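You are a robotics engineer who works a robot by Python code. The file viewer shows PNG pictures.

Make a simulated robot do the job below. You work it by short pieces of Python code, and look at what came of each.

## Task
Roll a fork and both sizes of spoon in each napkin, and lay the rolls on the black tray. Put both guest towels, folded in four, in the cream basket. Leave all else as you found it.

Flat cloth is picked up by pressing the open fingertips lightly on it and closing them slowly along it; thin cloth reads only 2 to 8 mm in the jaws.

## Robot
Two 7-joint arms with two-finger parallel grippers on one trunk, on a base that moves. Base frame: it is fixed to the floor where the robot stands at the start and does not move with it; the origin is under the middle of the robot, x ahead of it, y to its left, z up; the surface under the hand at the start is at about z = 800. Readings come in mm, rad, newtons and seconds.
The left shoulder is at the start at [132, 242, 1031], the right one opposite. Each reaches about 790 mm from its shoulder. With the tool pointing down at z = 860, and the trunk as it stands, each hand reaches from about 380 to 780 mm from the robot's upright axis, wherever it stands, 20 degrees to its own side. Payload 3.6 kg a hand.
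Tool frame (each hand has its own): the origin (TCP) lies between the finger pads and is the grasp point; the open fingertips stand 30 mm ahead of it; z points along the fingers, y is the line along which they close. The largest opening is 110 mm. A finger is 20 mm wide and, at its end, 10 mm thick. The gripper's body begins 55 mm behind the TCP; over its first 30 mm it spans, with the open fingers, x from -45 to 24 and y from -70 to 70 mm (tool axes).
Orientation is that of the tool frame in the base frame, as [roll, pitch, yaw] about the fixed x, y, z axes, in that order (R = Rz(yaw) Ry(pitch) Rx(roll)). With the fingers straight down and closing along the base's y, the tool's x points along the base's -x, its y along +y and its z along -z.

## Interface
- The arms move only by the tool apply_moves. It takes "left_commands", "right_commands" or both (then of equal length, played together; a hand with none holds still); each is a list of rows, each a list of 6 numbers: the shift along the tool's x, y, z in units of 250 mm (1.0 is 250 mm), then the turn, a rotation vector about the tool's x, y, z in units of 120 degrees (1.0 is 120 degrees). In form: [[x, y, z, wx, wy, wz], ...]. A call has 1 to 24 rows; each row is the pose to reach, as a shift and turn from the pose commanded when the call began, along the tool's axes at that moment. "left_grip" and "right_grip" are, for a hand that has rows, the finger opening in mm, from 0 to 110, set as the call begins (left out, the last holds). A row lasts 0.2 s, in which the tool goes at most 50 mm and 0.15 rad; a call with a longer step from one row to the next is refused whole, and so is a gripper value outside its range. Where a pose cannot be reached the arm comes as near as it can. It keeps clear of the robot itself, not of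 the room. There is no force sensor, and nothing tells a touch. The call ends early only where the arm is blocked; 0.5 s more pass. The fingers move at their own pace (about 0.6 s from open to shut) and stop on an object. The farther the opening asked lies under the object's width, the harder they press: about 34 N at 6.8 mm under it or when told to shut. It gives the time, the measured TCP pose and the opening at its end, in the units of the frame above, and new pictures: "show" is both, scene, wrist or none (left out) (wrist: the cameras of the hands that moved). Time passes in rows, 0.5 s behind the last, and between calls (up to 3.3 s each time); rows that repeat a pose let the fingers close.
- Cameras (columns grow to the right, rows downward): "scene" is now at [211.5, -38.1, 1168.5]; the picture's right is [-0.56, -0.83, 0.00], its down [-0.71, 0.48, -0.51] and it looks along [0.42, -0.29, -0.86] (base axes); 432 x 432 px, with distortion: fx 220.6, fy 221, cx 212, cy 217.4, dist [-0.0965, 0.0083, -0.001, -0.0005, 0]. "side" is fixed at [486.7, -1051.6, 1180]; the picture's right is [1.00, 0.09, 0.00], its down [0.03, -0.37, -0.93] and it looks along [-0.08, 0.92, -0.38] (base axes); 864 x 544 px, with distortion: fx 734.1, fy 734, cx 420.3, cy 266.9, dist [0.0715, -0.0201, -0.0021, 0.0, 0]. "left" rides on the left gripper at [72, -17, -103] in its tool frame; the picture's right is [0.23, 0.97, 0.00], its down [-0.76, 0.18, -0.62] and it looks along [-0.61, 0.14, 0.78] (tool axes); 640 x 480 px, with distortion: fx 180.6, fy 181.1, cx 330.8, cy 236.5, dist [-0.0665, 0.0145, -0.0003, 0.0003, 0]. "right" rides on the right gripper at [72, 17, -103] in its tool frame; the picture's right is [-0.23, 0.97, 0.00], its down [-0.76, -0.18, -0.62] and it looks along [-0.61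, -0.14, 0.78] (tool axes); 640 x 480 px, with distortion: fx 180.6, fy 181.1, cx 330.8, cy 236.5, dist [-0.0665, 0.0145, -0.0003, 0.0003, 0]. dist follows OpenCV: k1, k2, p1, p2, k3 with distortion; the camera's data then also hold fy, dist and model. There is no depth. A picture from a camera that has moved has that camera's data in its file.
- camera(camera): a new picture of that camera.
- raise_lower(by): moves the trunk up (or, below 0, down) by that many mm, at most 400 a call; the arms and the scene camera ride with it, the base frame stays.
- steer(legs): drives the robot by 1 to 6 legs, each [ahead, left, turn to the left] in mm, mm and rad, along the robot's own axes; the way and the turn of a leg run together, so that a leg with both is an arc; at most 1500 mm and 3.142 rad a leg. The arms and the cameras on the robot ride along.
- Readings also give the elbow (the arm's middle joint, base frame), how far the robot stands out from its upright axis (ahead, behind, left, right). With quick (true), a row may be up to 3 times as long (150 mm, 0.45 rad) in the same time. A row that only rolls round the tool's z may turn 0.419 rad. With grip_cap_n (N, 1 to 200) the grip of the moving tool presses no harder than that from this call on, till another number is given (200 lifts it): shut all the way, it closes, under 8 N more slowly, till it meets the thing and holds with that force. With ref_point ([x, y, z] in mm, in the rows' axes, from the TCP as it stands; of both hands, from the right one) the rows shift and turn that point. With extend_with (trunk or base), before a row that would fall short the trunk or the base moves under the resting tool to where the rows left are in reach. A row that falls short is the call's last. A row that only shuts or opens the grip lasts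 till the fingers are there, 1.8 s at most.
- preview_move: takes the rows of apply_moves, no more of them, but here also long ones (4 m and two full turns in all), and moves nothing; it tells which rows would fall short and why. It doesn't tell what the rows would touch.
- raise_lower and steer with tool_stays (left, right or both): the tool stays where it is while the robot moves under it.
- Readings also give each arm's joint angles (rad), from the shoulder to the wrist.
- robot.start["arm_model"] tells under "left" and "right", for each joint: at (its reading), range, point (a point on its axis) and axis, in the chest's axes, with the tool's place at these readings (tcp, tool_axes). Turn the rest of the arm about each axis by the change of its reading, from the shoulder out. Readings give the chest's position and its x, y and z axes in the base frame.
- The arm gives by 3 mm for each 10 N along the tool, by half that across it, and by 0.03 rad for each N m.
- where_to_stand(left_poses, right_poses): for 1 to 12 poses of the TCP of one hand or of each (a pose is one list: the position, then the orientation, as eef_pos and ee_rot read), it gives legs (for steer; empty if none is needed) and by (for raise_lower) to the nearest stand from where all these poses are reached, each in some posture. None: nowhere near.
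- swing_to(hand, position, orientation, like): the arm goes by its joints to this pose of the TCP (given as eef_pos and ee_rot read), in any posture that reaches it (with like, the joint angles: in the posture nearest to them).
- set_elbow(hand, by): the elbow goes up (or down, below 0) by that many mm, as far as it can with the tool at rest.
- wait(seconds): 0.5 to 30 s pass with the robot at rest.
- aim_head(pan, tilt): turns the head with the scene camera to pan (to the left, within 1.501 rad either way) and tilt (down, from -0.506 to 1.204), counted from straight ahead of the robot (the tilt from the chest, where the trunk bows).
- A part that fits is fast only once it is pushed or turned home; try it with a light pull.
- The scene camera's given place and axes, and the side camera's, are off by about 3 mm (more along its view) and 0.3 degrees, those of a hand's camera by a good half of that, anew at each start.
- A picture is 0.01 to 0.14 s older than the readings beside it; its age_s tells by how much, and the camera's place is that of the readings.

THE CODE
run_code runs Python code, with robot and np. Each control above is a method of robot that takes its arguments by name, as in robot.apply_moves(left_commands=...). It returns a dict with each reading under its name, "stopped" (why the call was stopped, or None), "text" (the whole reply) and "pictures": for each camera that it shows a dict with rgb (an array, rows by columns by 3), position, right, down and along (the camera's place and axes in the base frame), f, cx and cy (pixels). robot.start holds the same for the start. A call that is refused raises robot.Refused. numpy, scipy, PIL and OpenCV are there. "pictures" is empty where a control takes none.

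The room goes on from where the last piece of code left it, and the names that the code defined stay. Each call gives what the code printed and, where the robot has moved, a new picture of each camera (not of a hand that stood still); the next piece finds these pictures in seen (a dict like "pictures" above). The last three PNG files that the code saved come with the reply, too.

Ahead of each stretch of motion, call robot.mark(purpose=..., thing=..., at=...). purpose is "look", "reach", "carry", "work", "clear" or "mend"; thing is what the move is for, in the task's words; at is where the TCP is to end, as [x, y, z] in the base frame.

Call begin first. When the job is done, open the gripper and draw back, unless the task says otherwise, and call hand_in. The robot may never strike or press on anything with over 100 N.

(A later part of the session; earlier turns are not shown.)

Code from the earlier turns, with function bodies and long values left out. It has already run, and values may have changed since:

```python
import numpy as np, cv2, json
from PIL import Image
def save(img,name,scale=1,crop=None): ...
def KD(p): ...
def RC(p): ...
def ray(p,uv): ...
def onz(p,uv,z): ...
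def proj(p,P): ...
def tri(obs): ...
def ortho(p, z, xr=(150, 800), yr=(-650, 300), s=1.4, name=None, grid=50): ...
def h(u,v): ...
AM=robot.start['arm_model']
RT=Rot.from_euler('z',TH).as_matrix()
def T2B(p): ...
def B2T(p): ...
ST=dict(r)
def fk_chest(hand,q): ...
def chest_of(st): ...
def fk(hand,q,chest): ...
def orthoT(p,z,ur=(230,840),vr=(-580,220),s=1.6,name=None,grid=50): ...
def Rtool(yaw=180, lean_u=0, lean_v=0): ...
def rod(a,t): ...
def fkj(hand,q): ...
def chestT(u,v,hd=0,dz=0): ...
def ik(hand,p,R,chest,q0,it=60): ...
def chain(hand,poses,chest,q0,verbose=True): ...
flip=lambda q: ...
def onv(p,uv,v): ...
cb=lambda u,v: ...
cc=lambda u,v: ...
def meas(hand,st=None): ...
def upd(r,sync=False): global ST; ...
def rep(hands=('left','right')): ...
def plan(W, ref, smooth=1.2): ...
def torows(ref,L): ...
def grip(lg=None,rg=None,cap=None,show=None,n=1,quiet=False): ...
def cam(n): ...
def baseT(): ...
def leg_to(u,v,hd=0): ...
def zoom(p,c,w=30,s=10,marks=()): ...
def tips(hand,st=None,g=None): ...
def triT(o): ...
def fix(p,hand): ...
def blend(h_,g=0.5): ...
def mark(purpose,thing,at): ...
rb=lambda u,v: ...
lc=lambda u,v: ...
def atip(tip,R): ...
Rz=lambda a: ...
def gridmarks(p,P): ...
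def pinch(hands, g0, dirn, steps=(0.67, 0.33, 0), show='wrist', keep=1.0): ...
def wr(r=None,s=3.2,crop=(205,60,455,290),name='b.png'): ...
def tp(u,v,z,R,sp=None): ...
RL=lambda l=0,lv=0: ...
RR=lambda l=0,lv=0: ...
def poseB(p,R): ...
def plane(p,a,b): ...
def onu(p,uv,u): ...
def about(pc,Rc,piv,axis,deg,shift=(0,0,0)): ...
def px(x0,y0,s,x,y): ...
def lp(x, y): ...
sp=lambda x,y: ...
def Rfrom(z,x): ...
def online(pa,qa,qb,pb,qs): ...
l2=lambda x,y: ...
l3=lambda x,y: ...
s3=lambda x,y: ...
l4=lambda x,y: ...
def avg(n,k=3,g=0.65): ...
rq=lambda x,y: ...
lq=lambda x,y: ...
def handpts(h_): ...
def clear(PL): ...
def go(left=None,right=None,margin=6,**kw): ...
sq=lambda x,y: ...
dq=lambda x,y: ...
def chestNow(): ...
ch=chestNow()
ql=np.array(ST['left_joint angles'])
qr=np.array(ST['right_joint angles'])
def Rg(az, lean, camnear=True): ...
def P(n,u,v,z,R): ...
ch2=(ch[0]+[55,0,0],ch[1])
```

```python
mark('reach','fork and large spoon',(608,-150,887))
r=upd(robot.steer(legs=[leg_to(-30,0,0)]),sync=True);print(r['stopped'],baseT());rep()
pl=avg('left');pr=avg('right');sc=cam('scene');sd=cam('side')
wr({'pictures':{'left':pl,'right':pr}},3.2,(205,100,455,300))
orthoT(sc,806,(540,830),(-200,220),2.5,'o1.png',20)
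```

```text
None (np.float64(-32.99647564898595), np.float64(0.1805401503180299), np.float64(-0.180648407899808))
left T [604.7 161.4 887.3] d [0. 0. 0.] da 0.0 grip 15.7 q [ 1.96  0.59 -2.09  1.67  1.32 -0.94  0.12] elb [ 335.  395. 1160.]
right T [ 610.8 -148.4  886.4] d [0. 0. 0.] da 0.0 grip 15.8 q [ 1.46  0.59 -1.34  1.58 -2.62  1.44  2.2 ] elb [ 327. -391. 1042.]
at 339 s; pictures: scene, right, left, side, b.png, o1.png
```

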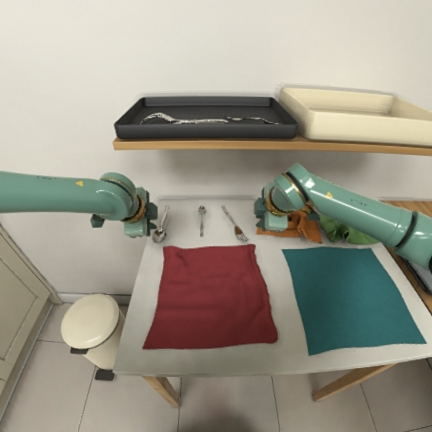

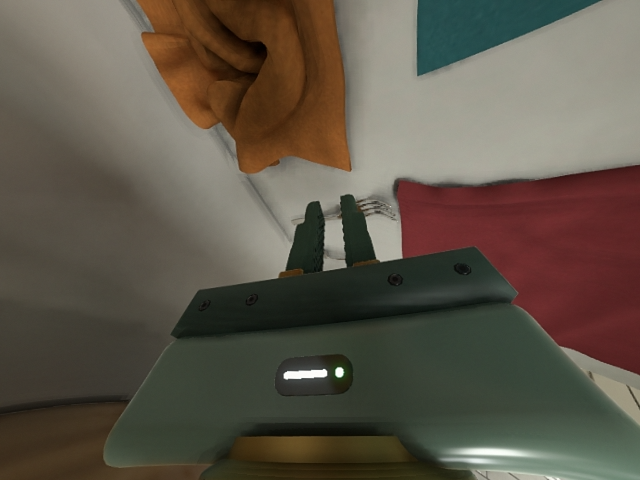

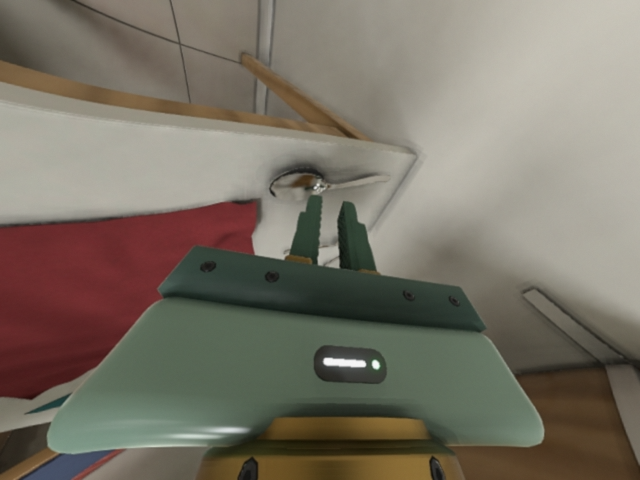

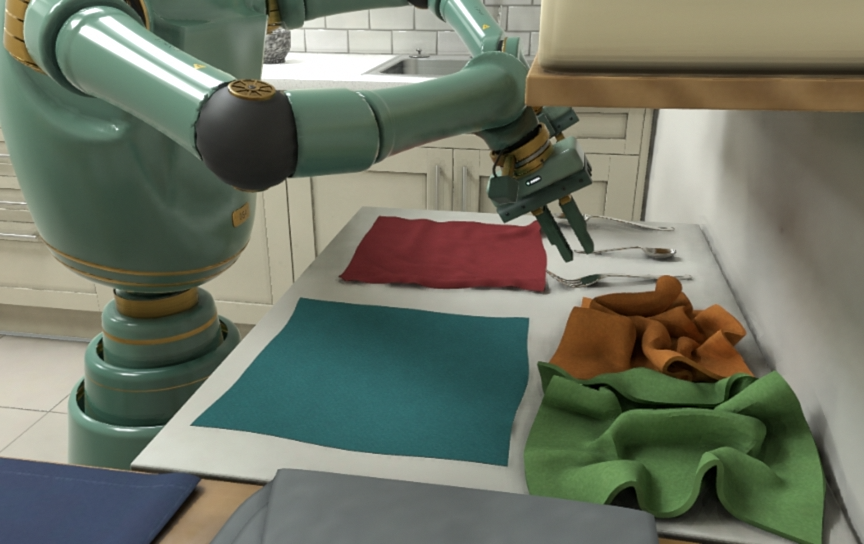

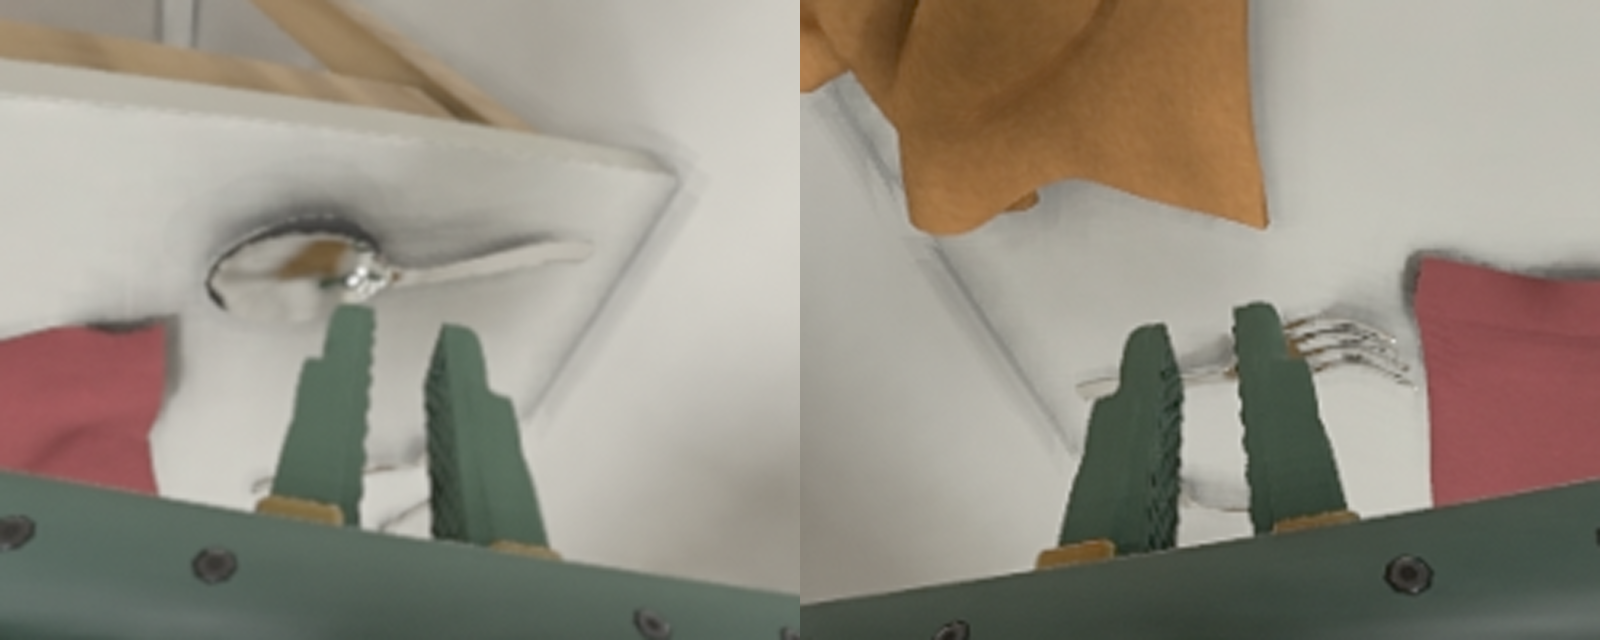

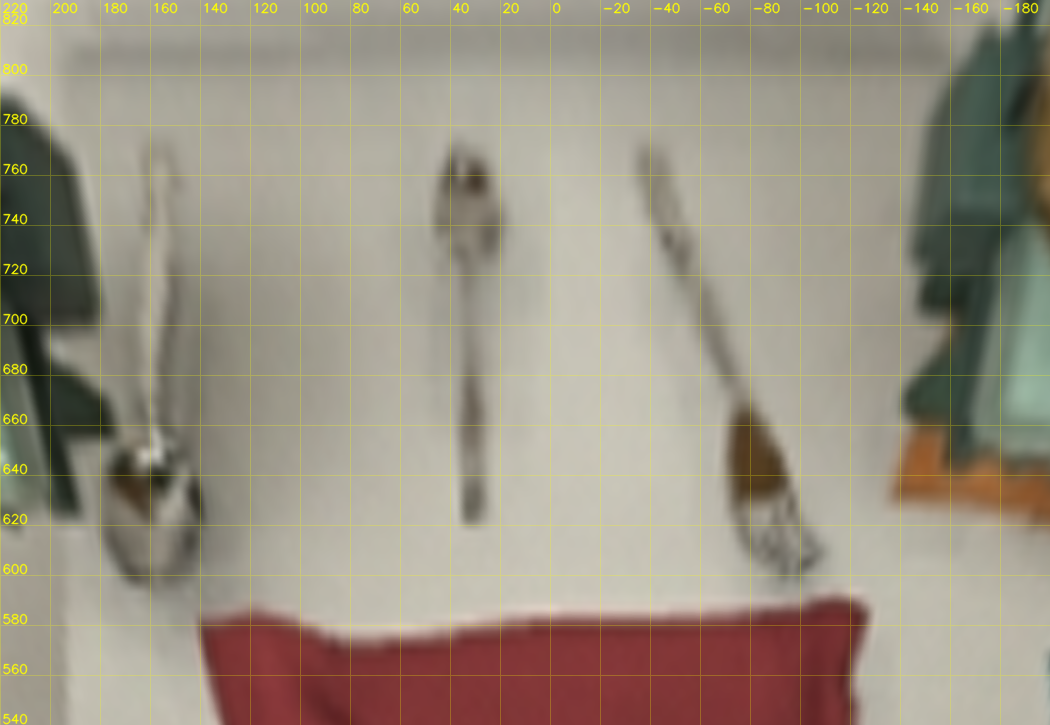

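```python
q_=lambda x,y:px(205,100,3.2,x,y)
for n,p,xy,z in [('L neck',pl,(398,276),815),('L end',pl,(592,250),803),('L tip',pl,(208,285),815),('F end',pr,(278,388),803),('F neck',pr,(425,374),812),('F tine1',pr,(596,345),816),('F tine4',pr,(612,385),816)]:
    print(n,B2T(onz(p,q_(*xy),z)).round(1))
Image.fromarray(cv2.resize(np.ascontiguousarray(sd['rgb'][205:300,530:710]),None,fx=7,fy=7,interpolation=cv2.INTER_CUBIC)).save('a.png')
```

```text
L neck [656.6 144.2 815. ]
L end [778.2 146.1 803. ]
L tip [589.5 144.5 815. ]
F end [773.1 -50.9 803. ]
F neck [663.4 -84.5 812. ]
F tine1 [ 591.1 -110.6  816. ]
F tine4 [586.9 -94.  816. ]
at 339 s; pictures: a.png
```

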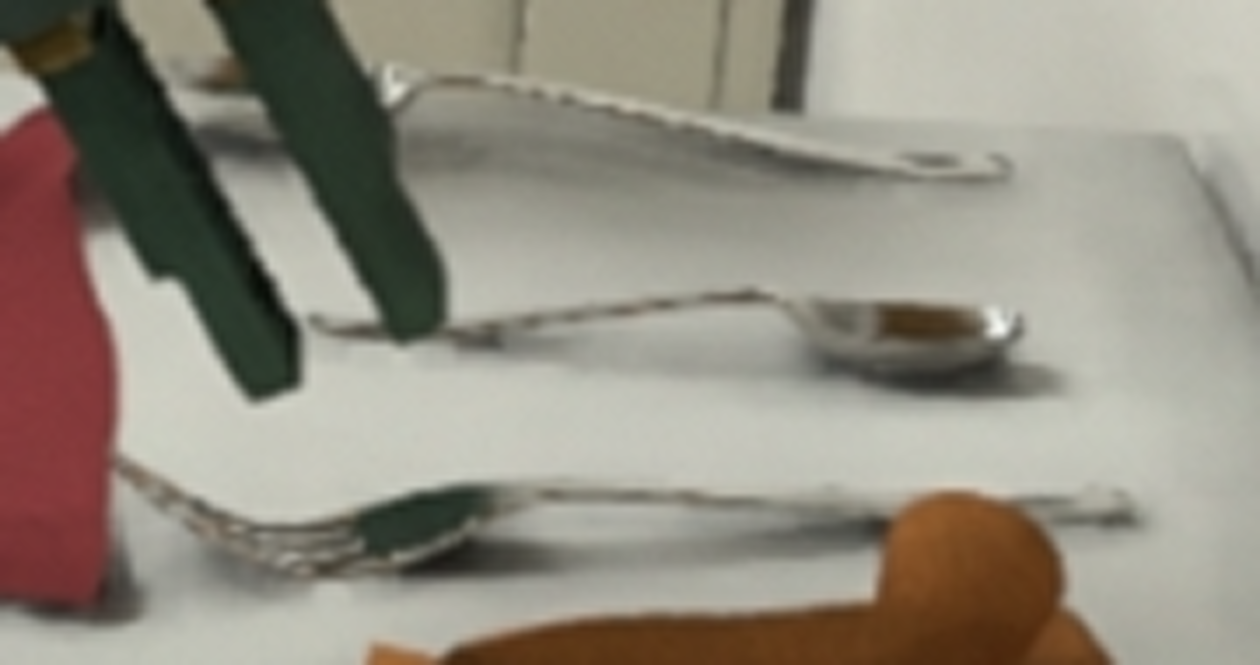

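```python
RLs=Rg(0.5,32);RFk=Rg(15.5,32,0)
gL=np.array([676,145,808.5]);gF=np.array([678,-79.5,807.5])
mark('reach','fork and large spoon',atip(gF,RFk))
pL=gL+[-6,0,22];pF=gF+[-6,-1.5,22]
kw=dict(left=[tp(630,149,856,Rtool(135,34,-3)),tp(*pL,RLs,30)],right=[tp(625,-112,858,Rtool(-38,33,4)),tp(*pF,RFk,30)],lg=28,rg=28,cap=15)
go(**kw,dry=True)
r=go(**kw,show='wrist')
pl=avg('left');pr=avg('right')
wr({'pictures':{'left':pl,'right':pr}},3.2,(205,60,455,290))
```

```text
clearance {'left': (31.5, 'wrist', 'shelf', 11), 'right': (22.3, 'wrist', 'shelf', 0)}
15 rows; every row is in reach
left T [653.4 143.2 854.1] d [-0.7 -1.7 -1.8] da 0.2 grip 27.6 q [ 1.78  0.4  -1.94  1.32  1.41 -1.08  1.48] elb [ 360.  337. 1114.]
right T [656.1 -85.3 854. ] d [-0.6 -0.1 -0.9] da 0.3 grip 27.9 q [ 1.67  0.33 -1.76  1.24 -2.31  1.06  0.55] elb [ 363. -315. 1087.]
at 342 s; pictures: scene, right, left, side, b.png
```

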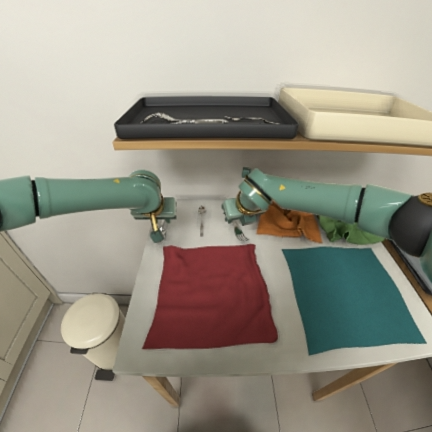

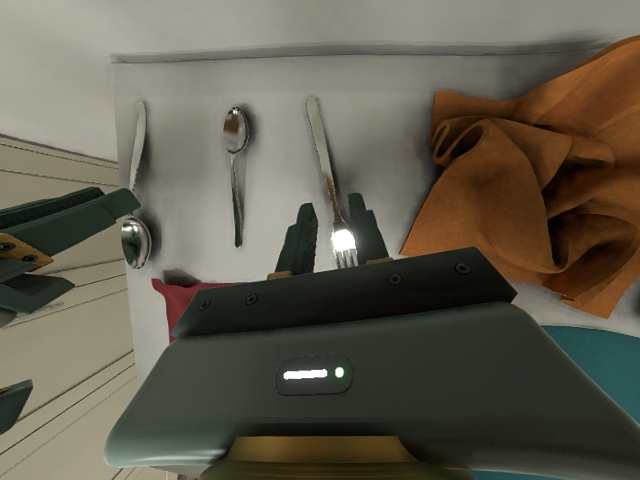

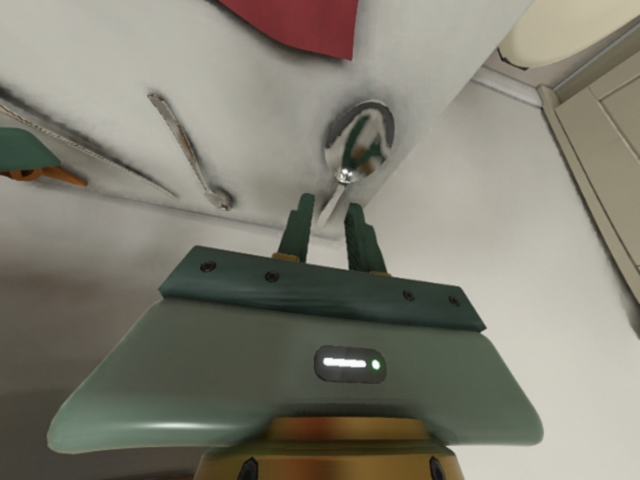

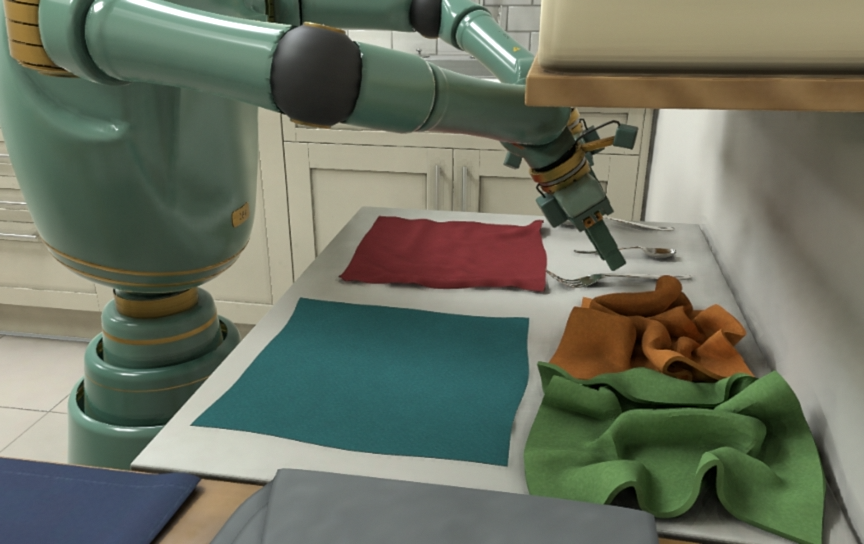

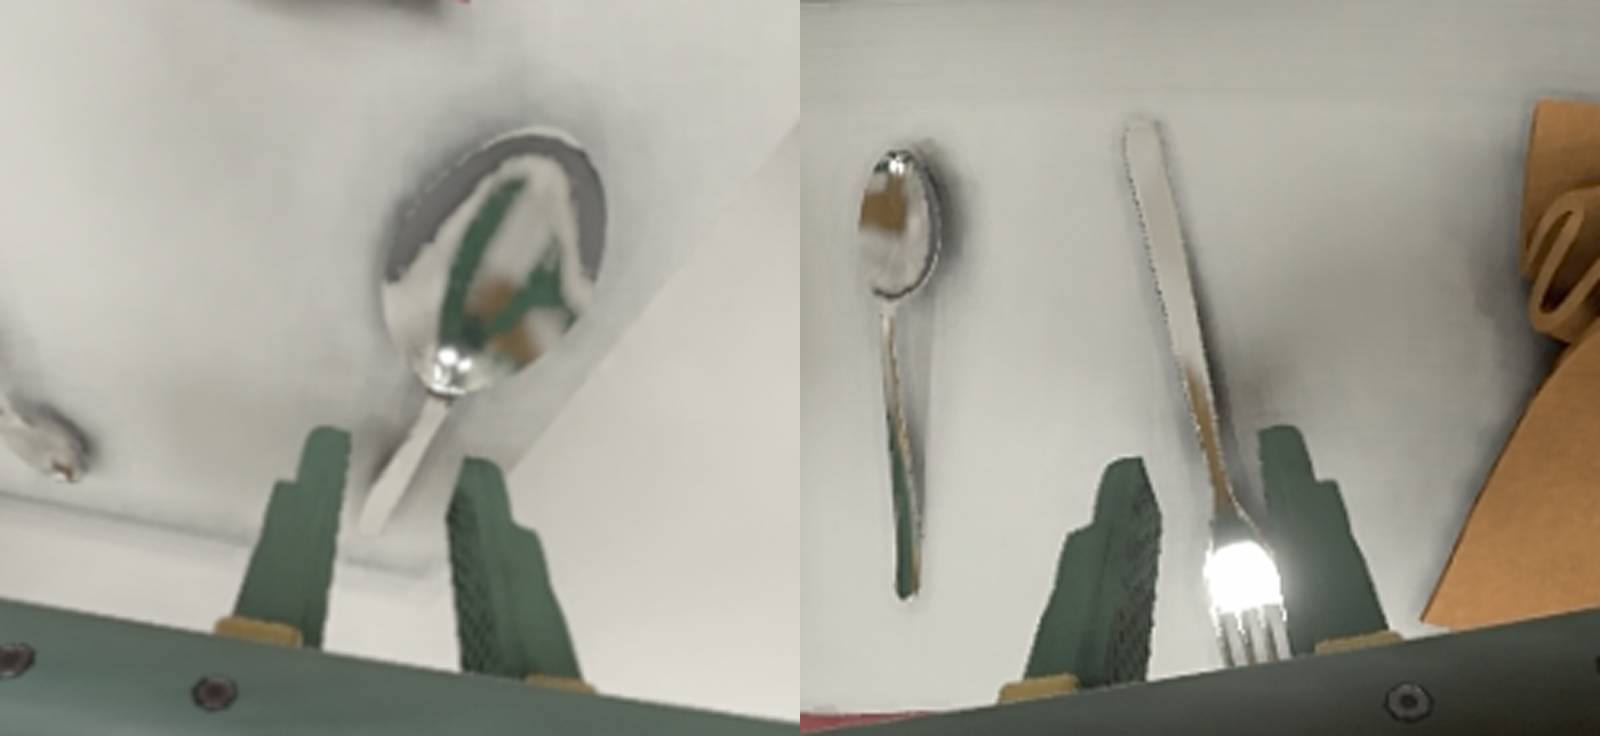

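```python
q_=lambda x,y:px(205,60,3.2,x,y)
for n,p,xy,z in [('L neck',pl,(439,402),816),('L mid',pl,(412,455),812),('L end',pl,(368,532),803),('L tip',pl,(548,128),815),('F end',pr,(342,118),803),('F neck',pr,(420,480),812),('F n2',pr,(408,425),811),('S tip',pr,(100,148),812),('S neck',pr,(88,308),814),('S mid',pr,(95,400),810),('S end',pr,(107,600),803)]:
    print(n,B2T(onz(p,q_(*xy),z)).round(1))
for hh,p in(('left',pl),('right',pr)):
    print((proj(p,tips(hh))-[205,60]+.5)*3.2)
```

```text
L neck [654.3 148.2 816. ]
L mid [687.9 148.4 812. ]
L end [774.2 146.5 803. ]
L tip [587.4 146.3 815. ]
F end [775.  -48.6 803. ]
F neck [668.7 -81.6 812. ]
F n2 [684.3 -76.7 811. ]
S tip [761.8  24.  812. ]
S neck [713.6  24.4 814. ]
S mid [686.5  23.9 810. ]
S end [620.8  23.1 803. ]
[[343.05910252 493.26683294]
 [356.47399299 425.51301186]
 [306.00854488 485.93208555]
 [316.47171409 417.00408897]
 [442.31748317 513.0770093 ]
 [463.3215846  448.64893052]
 [477.06907026 520.06830544]
 [500.59378434 456.86024522]]
[[372.68818075 509.66260479]
 [352.60281722 445.43535642]
 [338.11292696 516.53710803]
 [315.53214314 453.50210452]
 [472.48064254 489.9892233 ]
 [459.97742172 422.48416393]
 [509.31651297 482.78986507]
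 [499.72581334 414.14255872]]
at 342 s; pictures: none, as the robot has not moved
```

```python
gL=np.array([675,147.3,809.5]);gF=np.array([678,-78.6,808])
r=go(left=[tp(*gL,RLs,14)],right=[tp(*gF,RFk,14)])
print(B2T(tips('left')[1]).round(1),tips('left')[:,2].min(),tips('right')[:,2].min())
r=grip(0,0,cap=15)
pl=avg('left');pr=avg('right')
wr({'pictures':{'left':pl,'right':pr}},3.2,(205,60,455,290))
```

```text
left T [657.8 147.1 834.3] d [-1.3 -0.1 -0.6] da 0.2 grip 27.6 q [ 1.74  0.39 -1.94  1.26  1.38 -1.04  1.45] elb [ 363.  335. 1098.]
right T [663.7 -83.3 835.2] d [ 1.  -0.5  1.8] da 0.4 grip 27.9 q [ 1.63  0.29 -1.75  1.15 -2.3   1.02  0.53] elb [ 363. -305. 1072.]
[665.4 133.3 803.6] 803.5182901674506 804.3877803988819
left T [657.7 147.3 833.8] d [-1.4  0.1 -1.1] da 0.2 grip 6.4 q [ 1.74  0.39 -1.94  1.26  1.38 -1.04  1.44] elb [ 359.  331. 1096.]
right T [664.8 -83.7 834.4] d [ 2.1 -0.9  1. ] da 0.1 grip 6.2 q [ 1.63  0.29 -1.75  1.14 -2.29  1.02  0.52] elb [ 365. -304. 1072.]
at 345 s; pictures: scene, right, left, side, b.png
```

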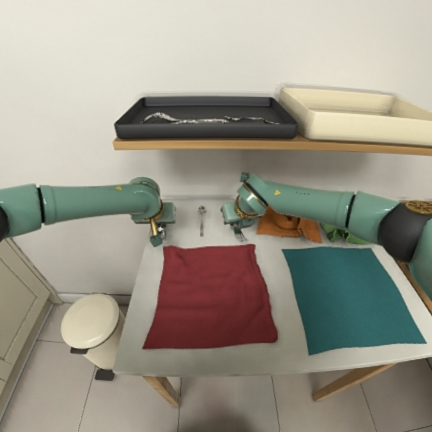

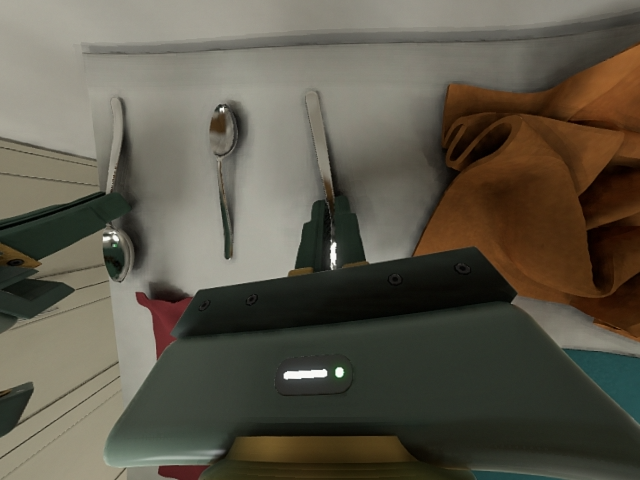

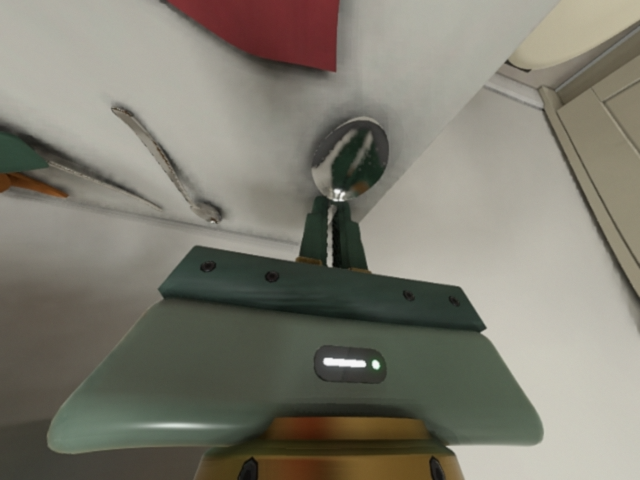

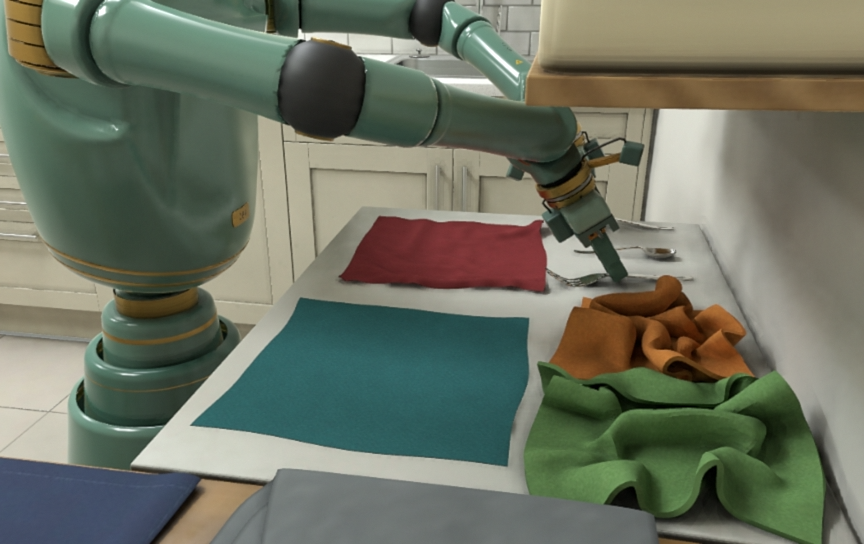

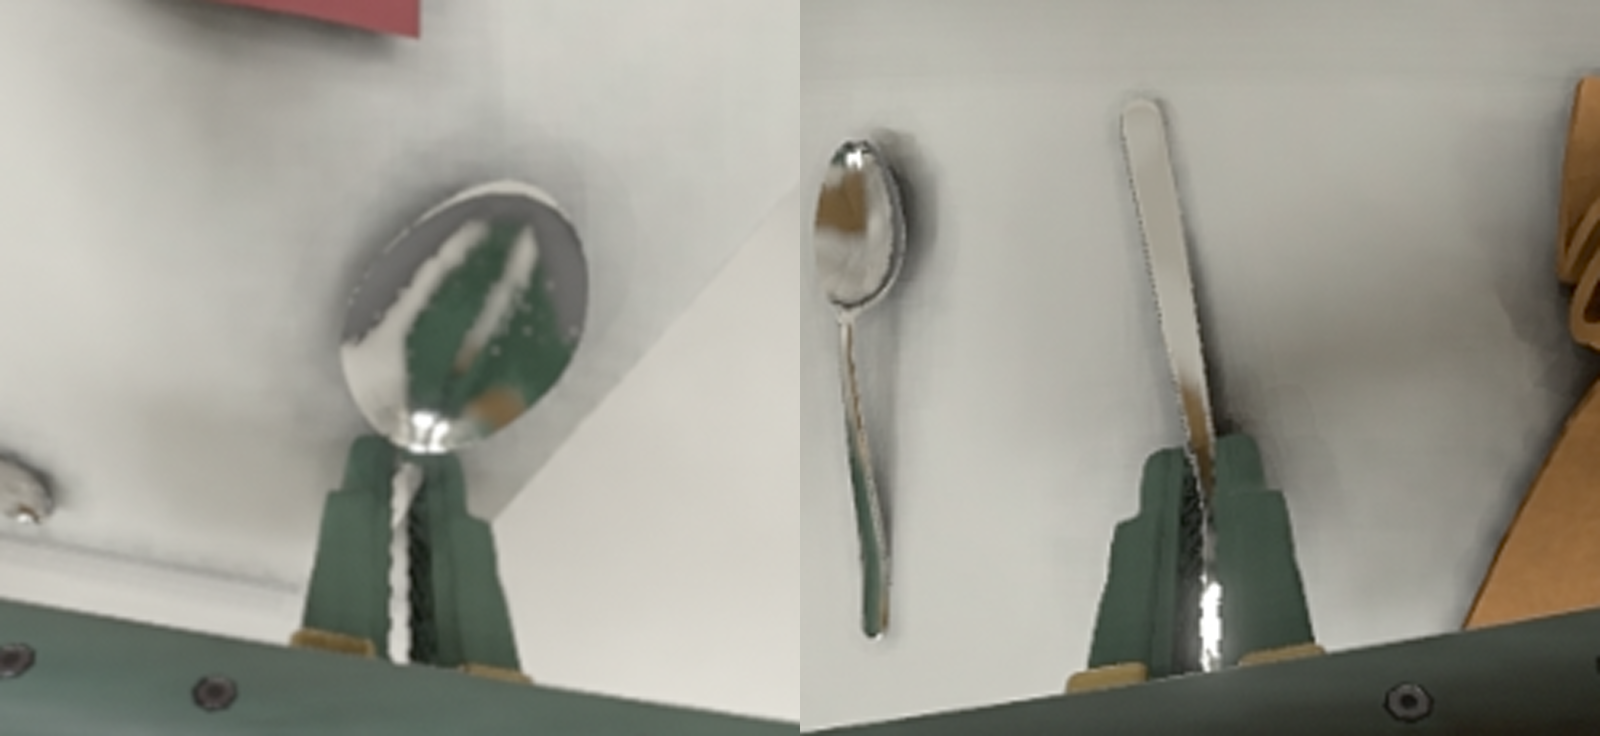

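```python
vc=-11
RF2=Rg(87,32,0);RL2=Rg(-93,32)
plF=np.array([434.5,vc-3,811.5]);plL=np.array([412.5,vc+8,813.5])
mark('carry','fork onto the red napkin',atip(plF,RF2))
kw=dict(left=[tp(668,147,832,RLs,22),tp(600,150,858,Rg(-12,32)),tp(490,165,866,Rg(-60,32)),tp(425,160,862,Rg(-88,32))],
        right=[tp(672,-80,831,RFk,22),tp(605,-75,856,Rg(26,32,0)),tp(495,-40,858,Rg(66,32,0)),tp(*(plF+[0,0,18]),RF2,30)])
go(**kw,dry=True)
r=go(**kw)
pl=avg('left');pr=avg('right');sc=cam('scene');sd=cam('side')
orthoT(pr,801,(280,620),(-180,180),2.4,'o1.png',20)
save(sd,'a.png',3,(330,170,620,320))
```

```text
clearance {'left': (31.8, 'wrist', 'shelf', 1), 'right': (29.8, 'wrist', 'shelf', 1)}
14 rows; every row is in reach
left T [424.1 177.5 887.7] d [-0.4  1.6  0.3] da 0.4 grip 6.4 q [ 1.83  1.04 -1.88  2.03  2.12 -1.01 -0.46] elb [ 246.  497. 1123.]
right T [431.2 -29.2 855.7] d [-2.4  0.7  0.8] da 0.2 grip 6.2 q [ 1.7   0.59 -1.83  1.91 -1.84  0.89 -0.48] elb [ 337. -395. 1092.]
at 349 s; pictures: scene, right, left, side, o1.png, a.png
```

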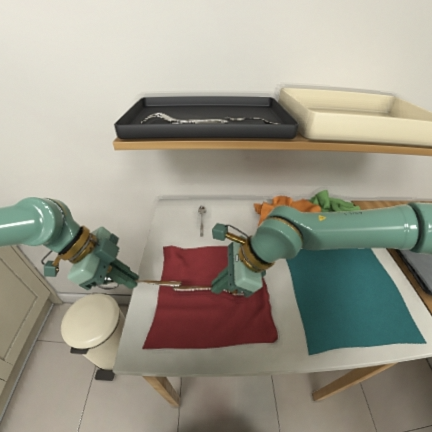

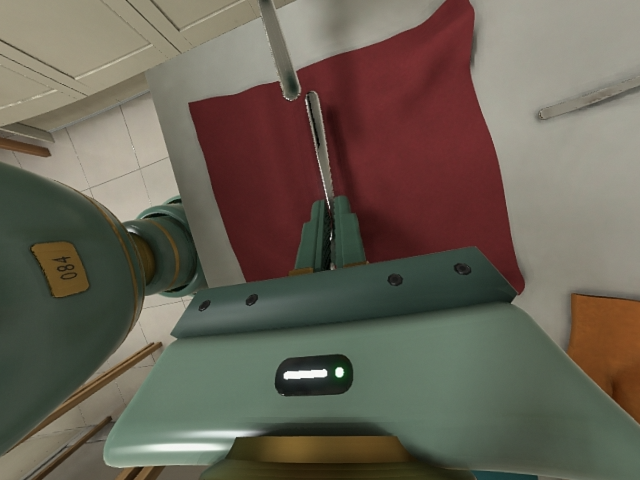

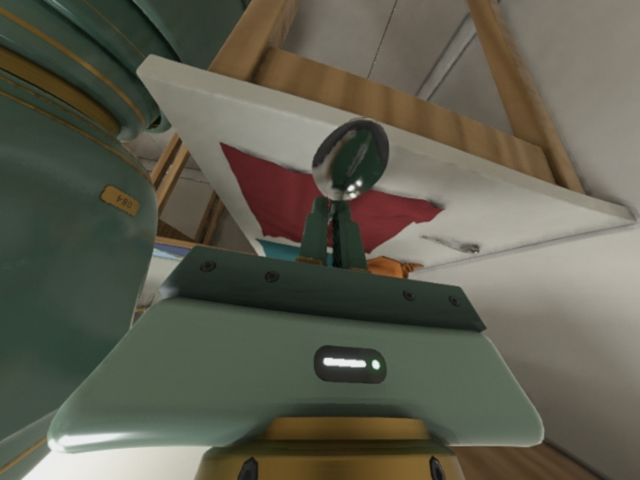

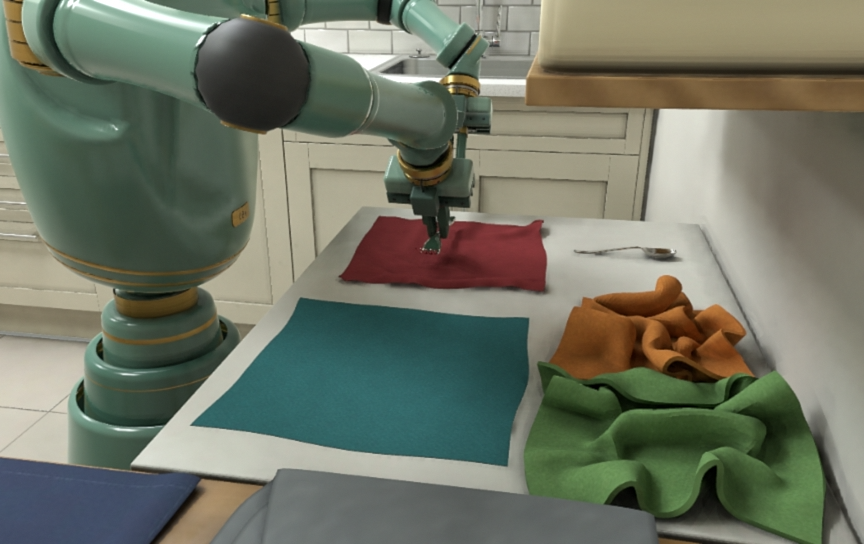

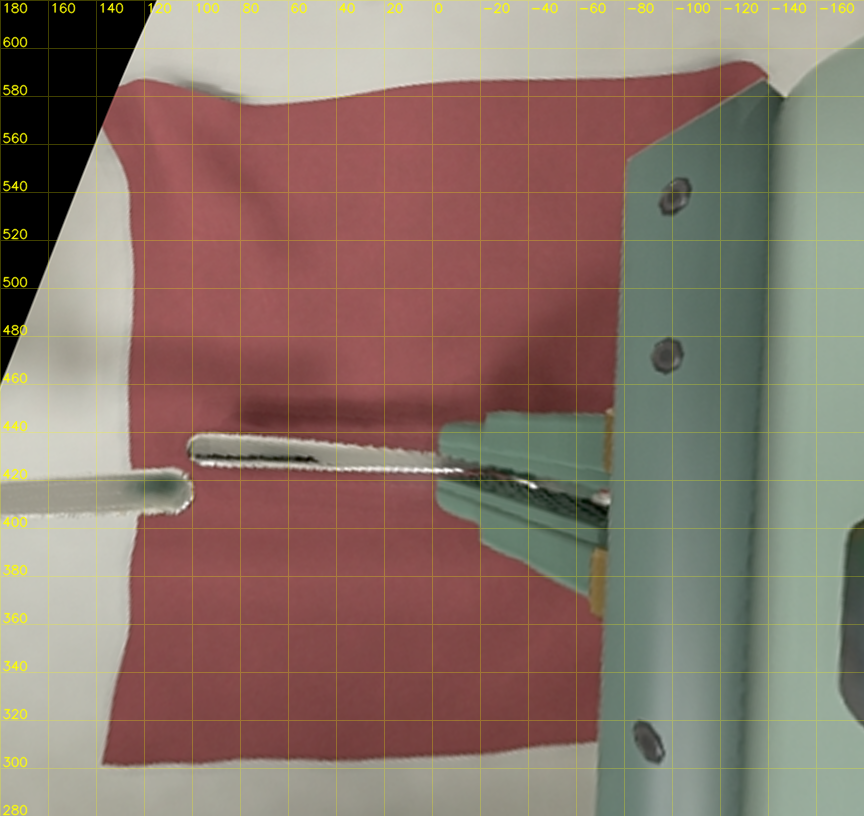

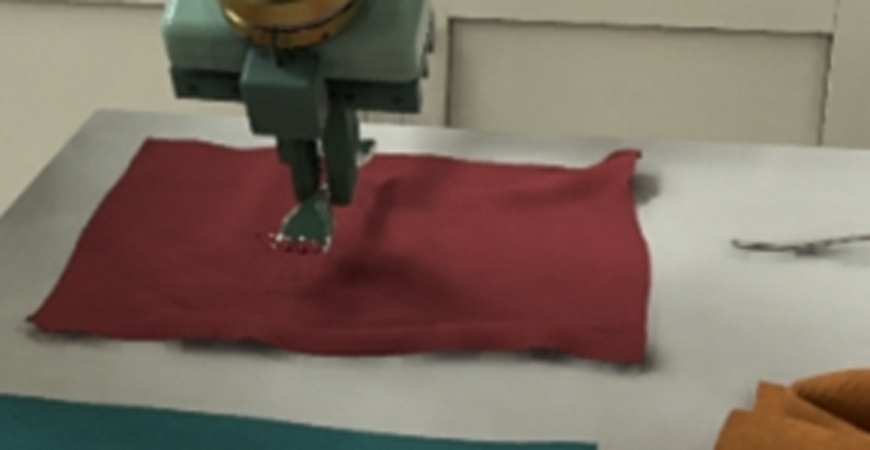

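```python
r=go(right=[tp(435,-13,812.5,RF2,14)])
r=grip(rg=18)
RS=Rg(0.5,36,0);gS=np.array([700,24,808.5])
mark('reach','small spoon',atip(gS,RS))
kw=dict(right=[tp(436,-22,838,RF2,26),tp(500,-30,858,Rg(62,33,0)),tp(610,5,852,Rg(20,35,0)),tp(*(gS+[-8,0,22]),RS,36)],
        left=[tp(424,158,862,Rg(-89,32)),tp(420,135,860,Rg(-91,32)),tp(414,40,846,RL2),tp(*(plL+[0,1,16]),RL2,30)],rg=24)
go(**kw,dry=True)
r=go(**kw)
pl=avg('left');pr=avg('right');sc=cam('scene');sd=cam('side')
wr({'pictures':{'left':pl,'right':pr}},3.2,(205,60,455,290))
orthoT(sc,805,(280,620),(-180,180),2.4,'o1.png',20)
save(sd,'a.png',3,(330,170,700,320))
```

```text
right T [432.4 -28.7 838.4] d [-1.8  0.1  0.5] da 0.2 grip 6.2 q [ 1.67  0.58 -1.84  1.88 -1.86  0.87 -0.48] elb [ 335. -390. 1086.]
right T [432.9 -28.6 838.9] d [-1.3  0.3  1. ] da 0.2 grip 18.0 q [ 1.67  0.58 -1.84  1.88 -1.85  0.87 -0.48] elb [ 333. -389. 1086.]
clearance {'left': (86.3, 'camera', 'table', 13), 'right': (38.2, 'wrist', 'shelf', 12)}
14 rows; every row is in reach
left T [413.4  14.  854. ] d [ 0.   0.2 -0.9] da 0.3 grip 6.4 q [ 1.76  0.55 -1.9   1.92  1.82 -0.84 -0.1 ] elb [ 341.  380. 1105.]
right T [677.4  25.9 853.4] d [ 3.   2.  -1.4] da 0.5 grip 24.0 q [ 1.61 -0.12 -1.7   0.75 -2.48  1.19  0.77] elb [ 364. -180. 1067.]
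at 354 s; pictures: scene, right, left, side, b.png, o1.png, a.png
```

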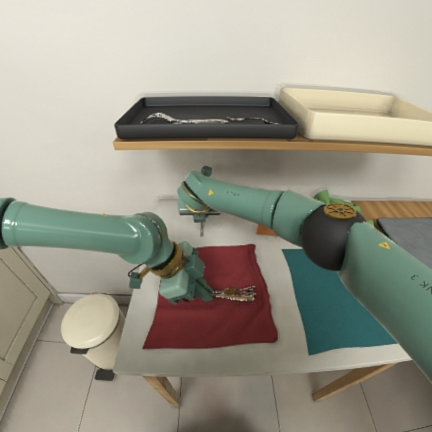

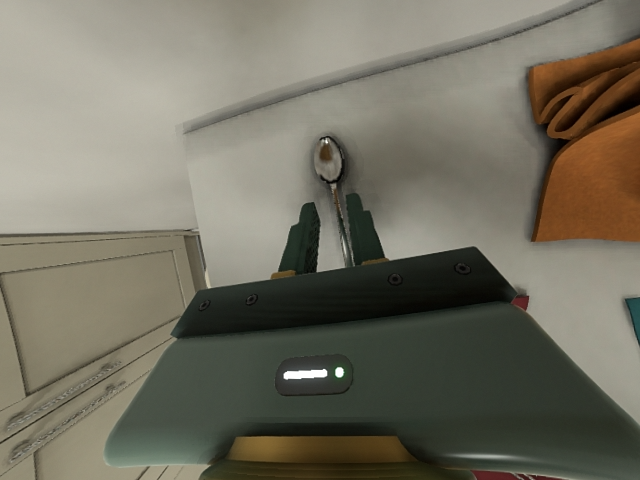

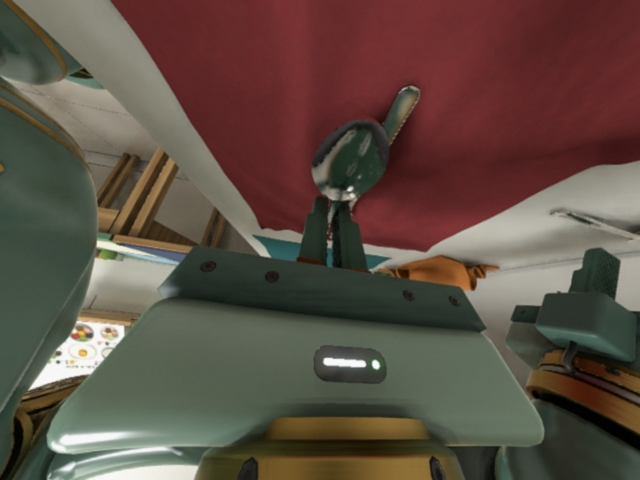

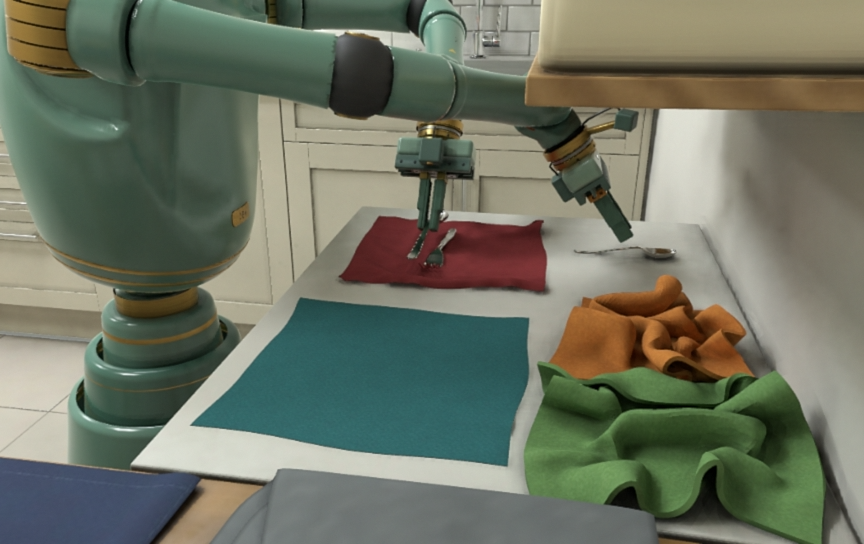

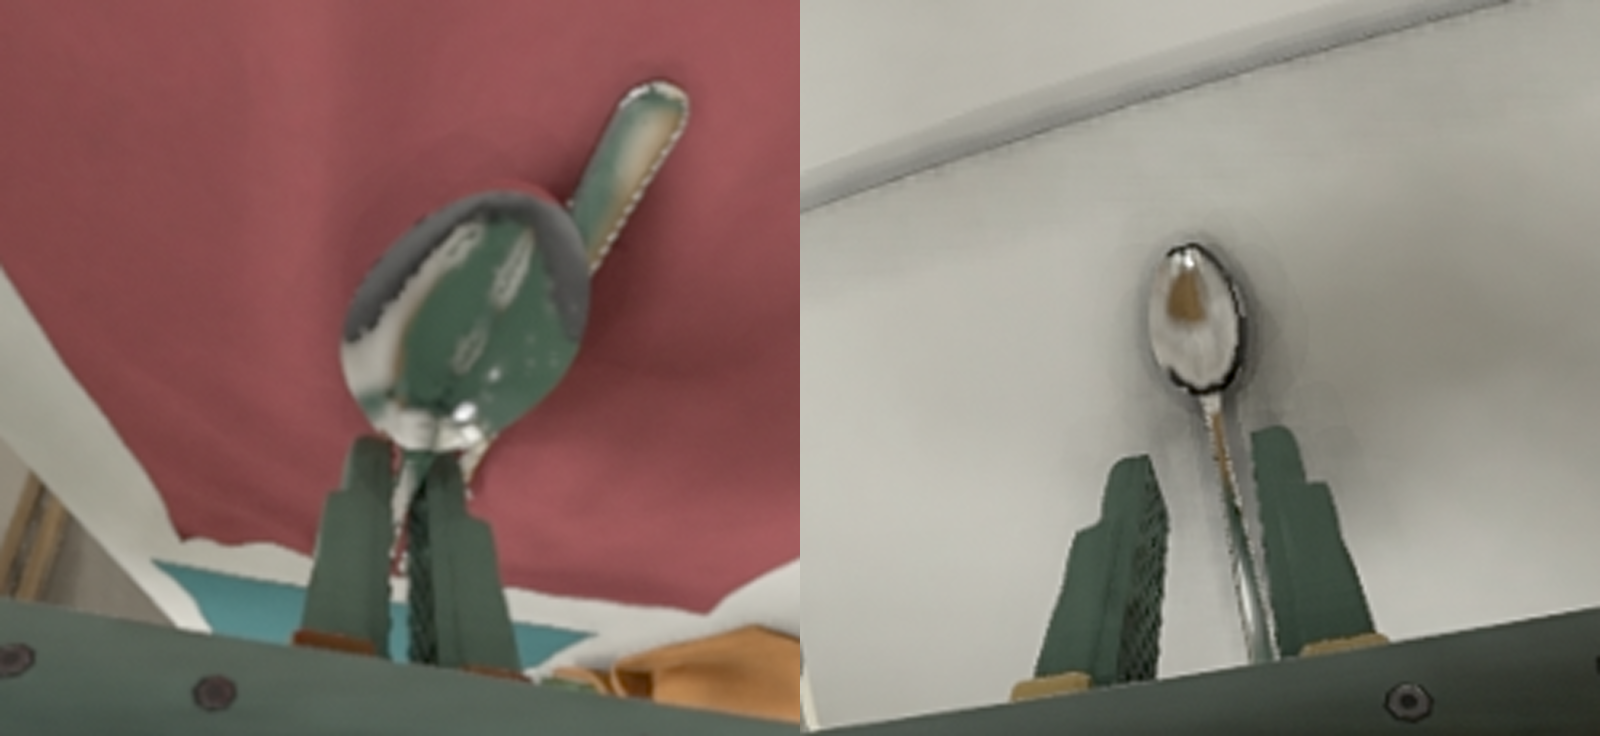

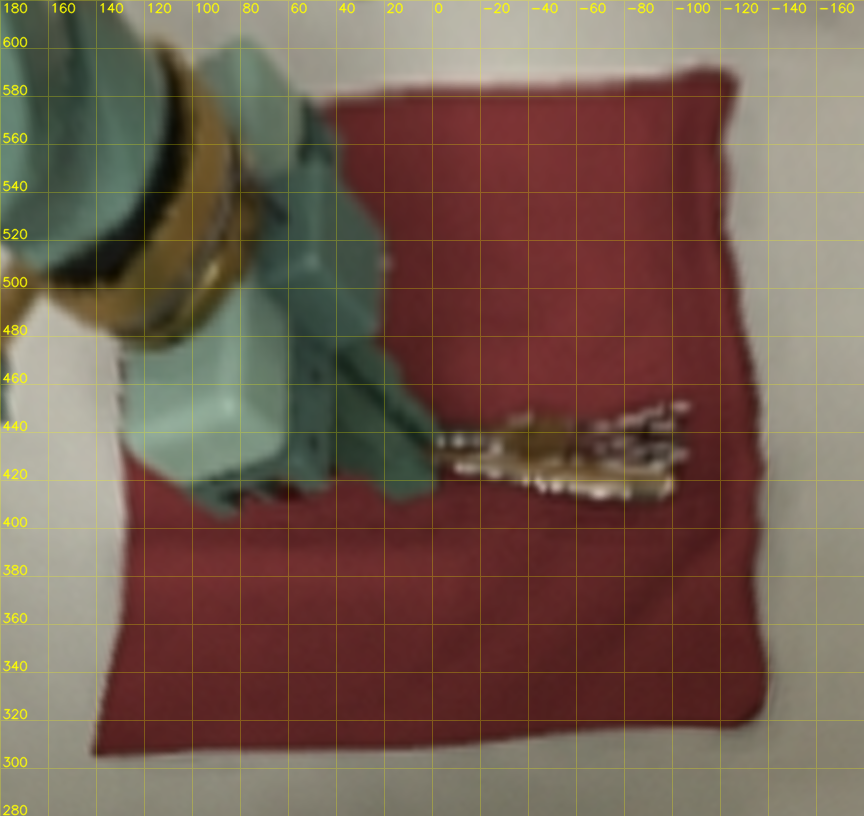

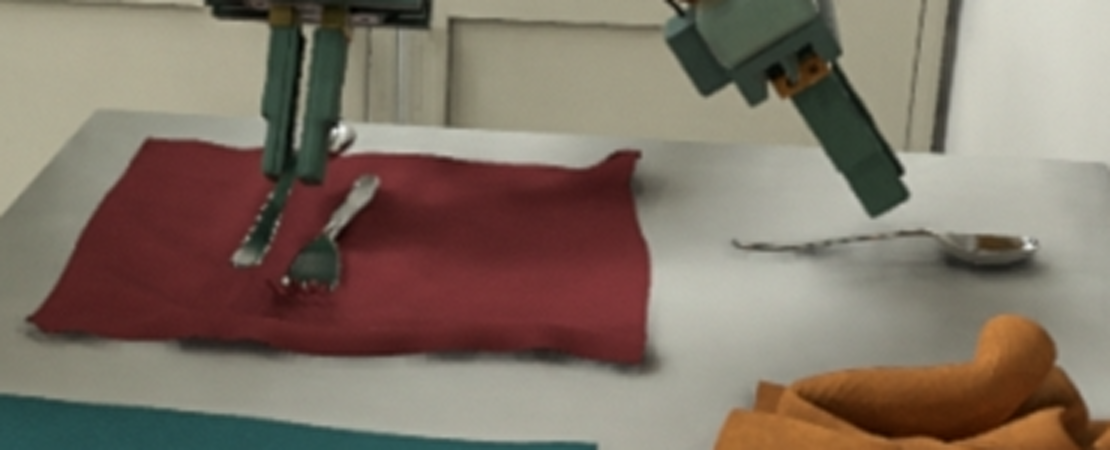

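```python
print(B2T(onz(pr,q_(413,402),814)).round(1),B2T(onz(pr,q_(432,490),811)).round(1),B2T(onz(pl,q_(662,84),806)).round(1))
mark('carry','large spoon onto the red napkin',atip(plL,RL2))
r=go(left=[tp(412.5,-3,814,RL2,14)],right=[tp(699,22.8,809.3,RS,14)])
print(tips('left')[:,2].min(),tips('right')[:,2].min())
r=grip(14,0,cap=15)
pl=avg('left');pr=avg('right')
wr({'pictures':{'left':pl,'right':pr}},3.2,(205,60,455,290))
```

```text
[713.4  23.9 814. ] [687.9  23.1 811. ] [438.1  84.3 806. ]
left T [412.3  11.5 837.8] d [-1.  -1.4 -1.6] da 0.3 grip 6.4 q [ 1.72  0.53 -1.91  1.9   1.78 -0.82 -0.1 ] elb [ 345.  375. 1098.]
right T [681.   20.7 831.8] d [-0.3 -1.9 -1.8] da 0.4 grip 24.0 q [ 1.56 -0.16 -1.71  0.65 -2.49  1.12  0.75] elb [ 358. -166. 1051.]
806.9822993303152 801.5978232253896
left T [412.5  11.8 838.1] d [-0.8 -1.1 -1.3] da 0.3 grip 14.0 q [ 1.72  0.53 -1.91  1.9   1.79 -0.82 -0.1 ] elb [ 345.  375. 1098.]
right T [680.8  20.5 832.2] d [-0.5 -2.2 -1.4] da 0.3 grip 5.2 q [ 1.56 -0.16 -1.71  0.66 -2.49  1.12  0.75] elb [ 358. -166. 1051.]
at 356 s; pictures: scene, right, left, side, b.png
```

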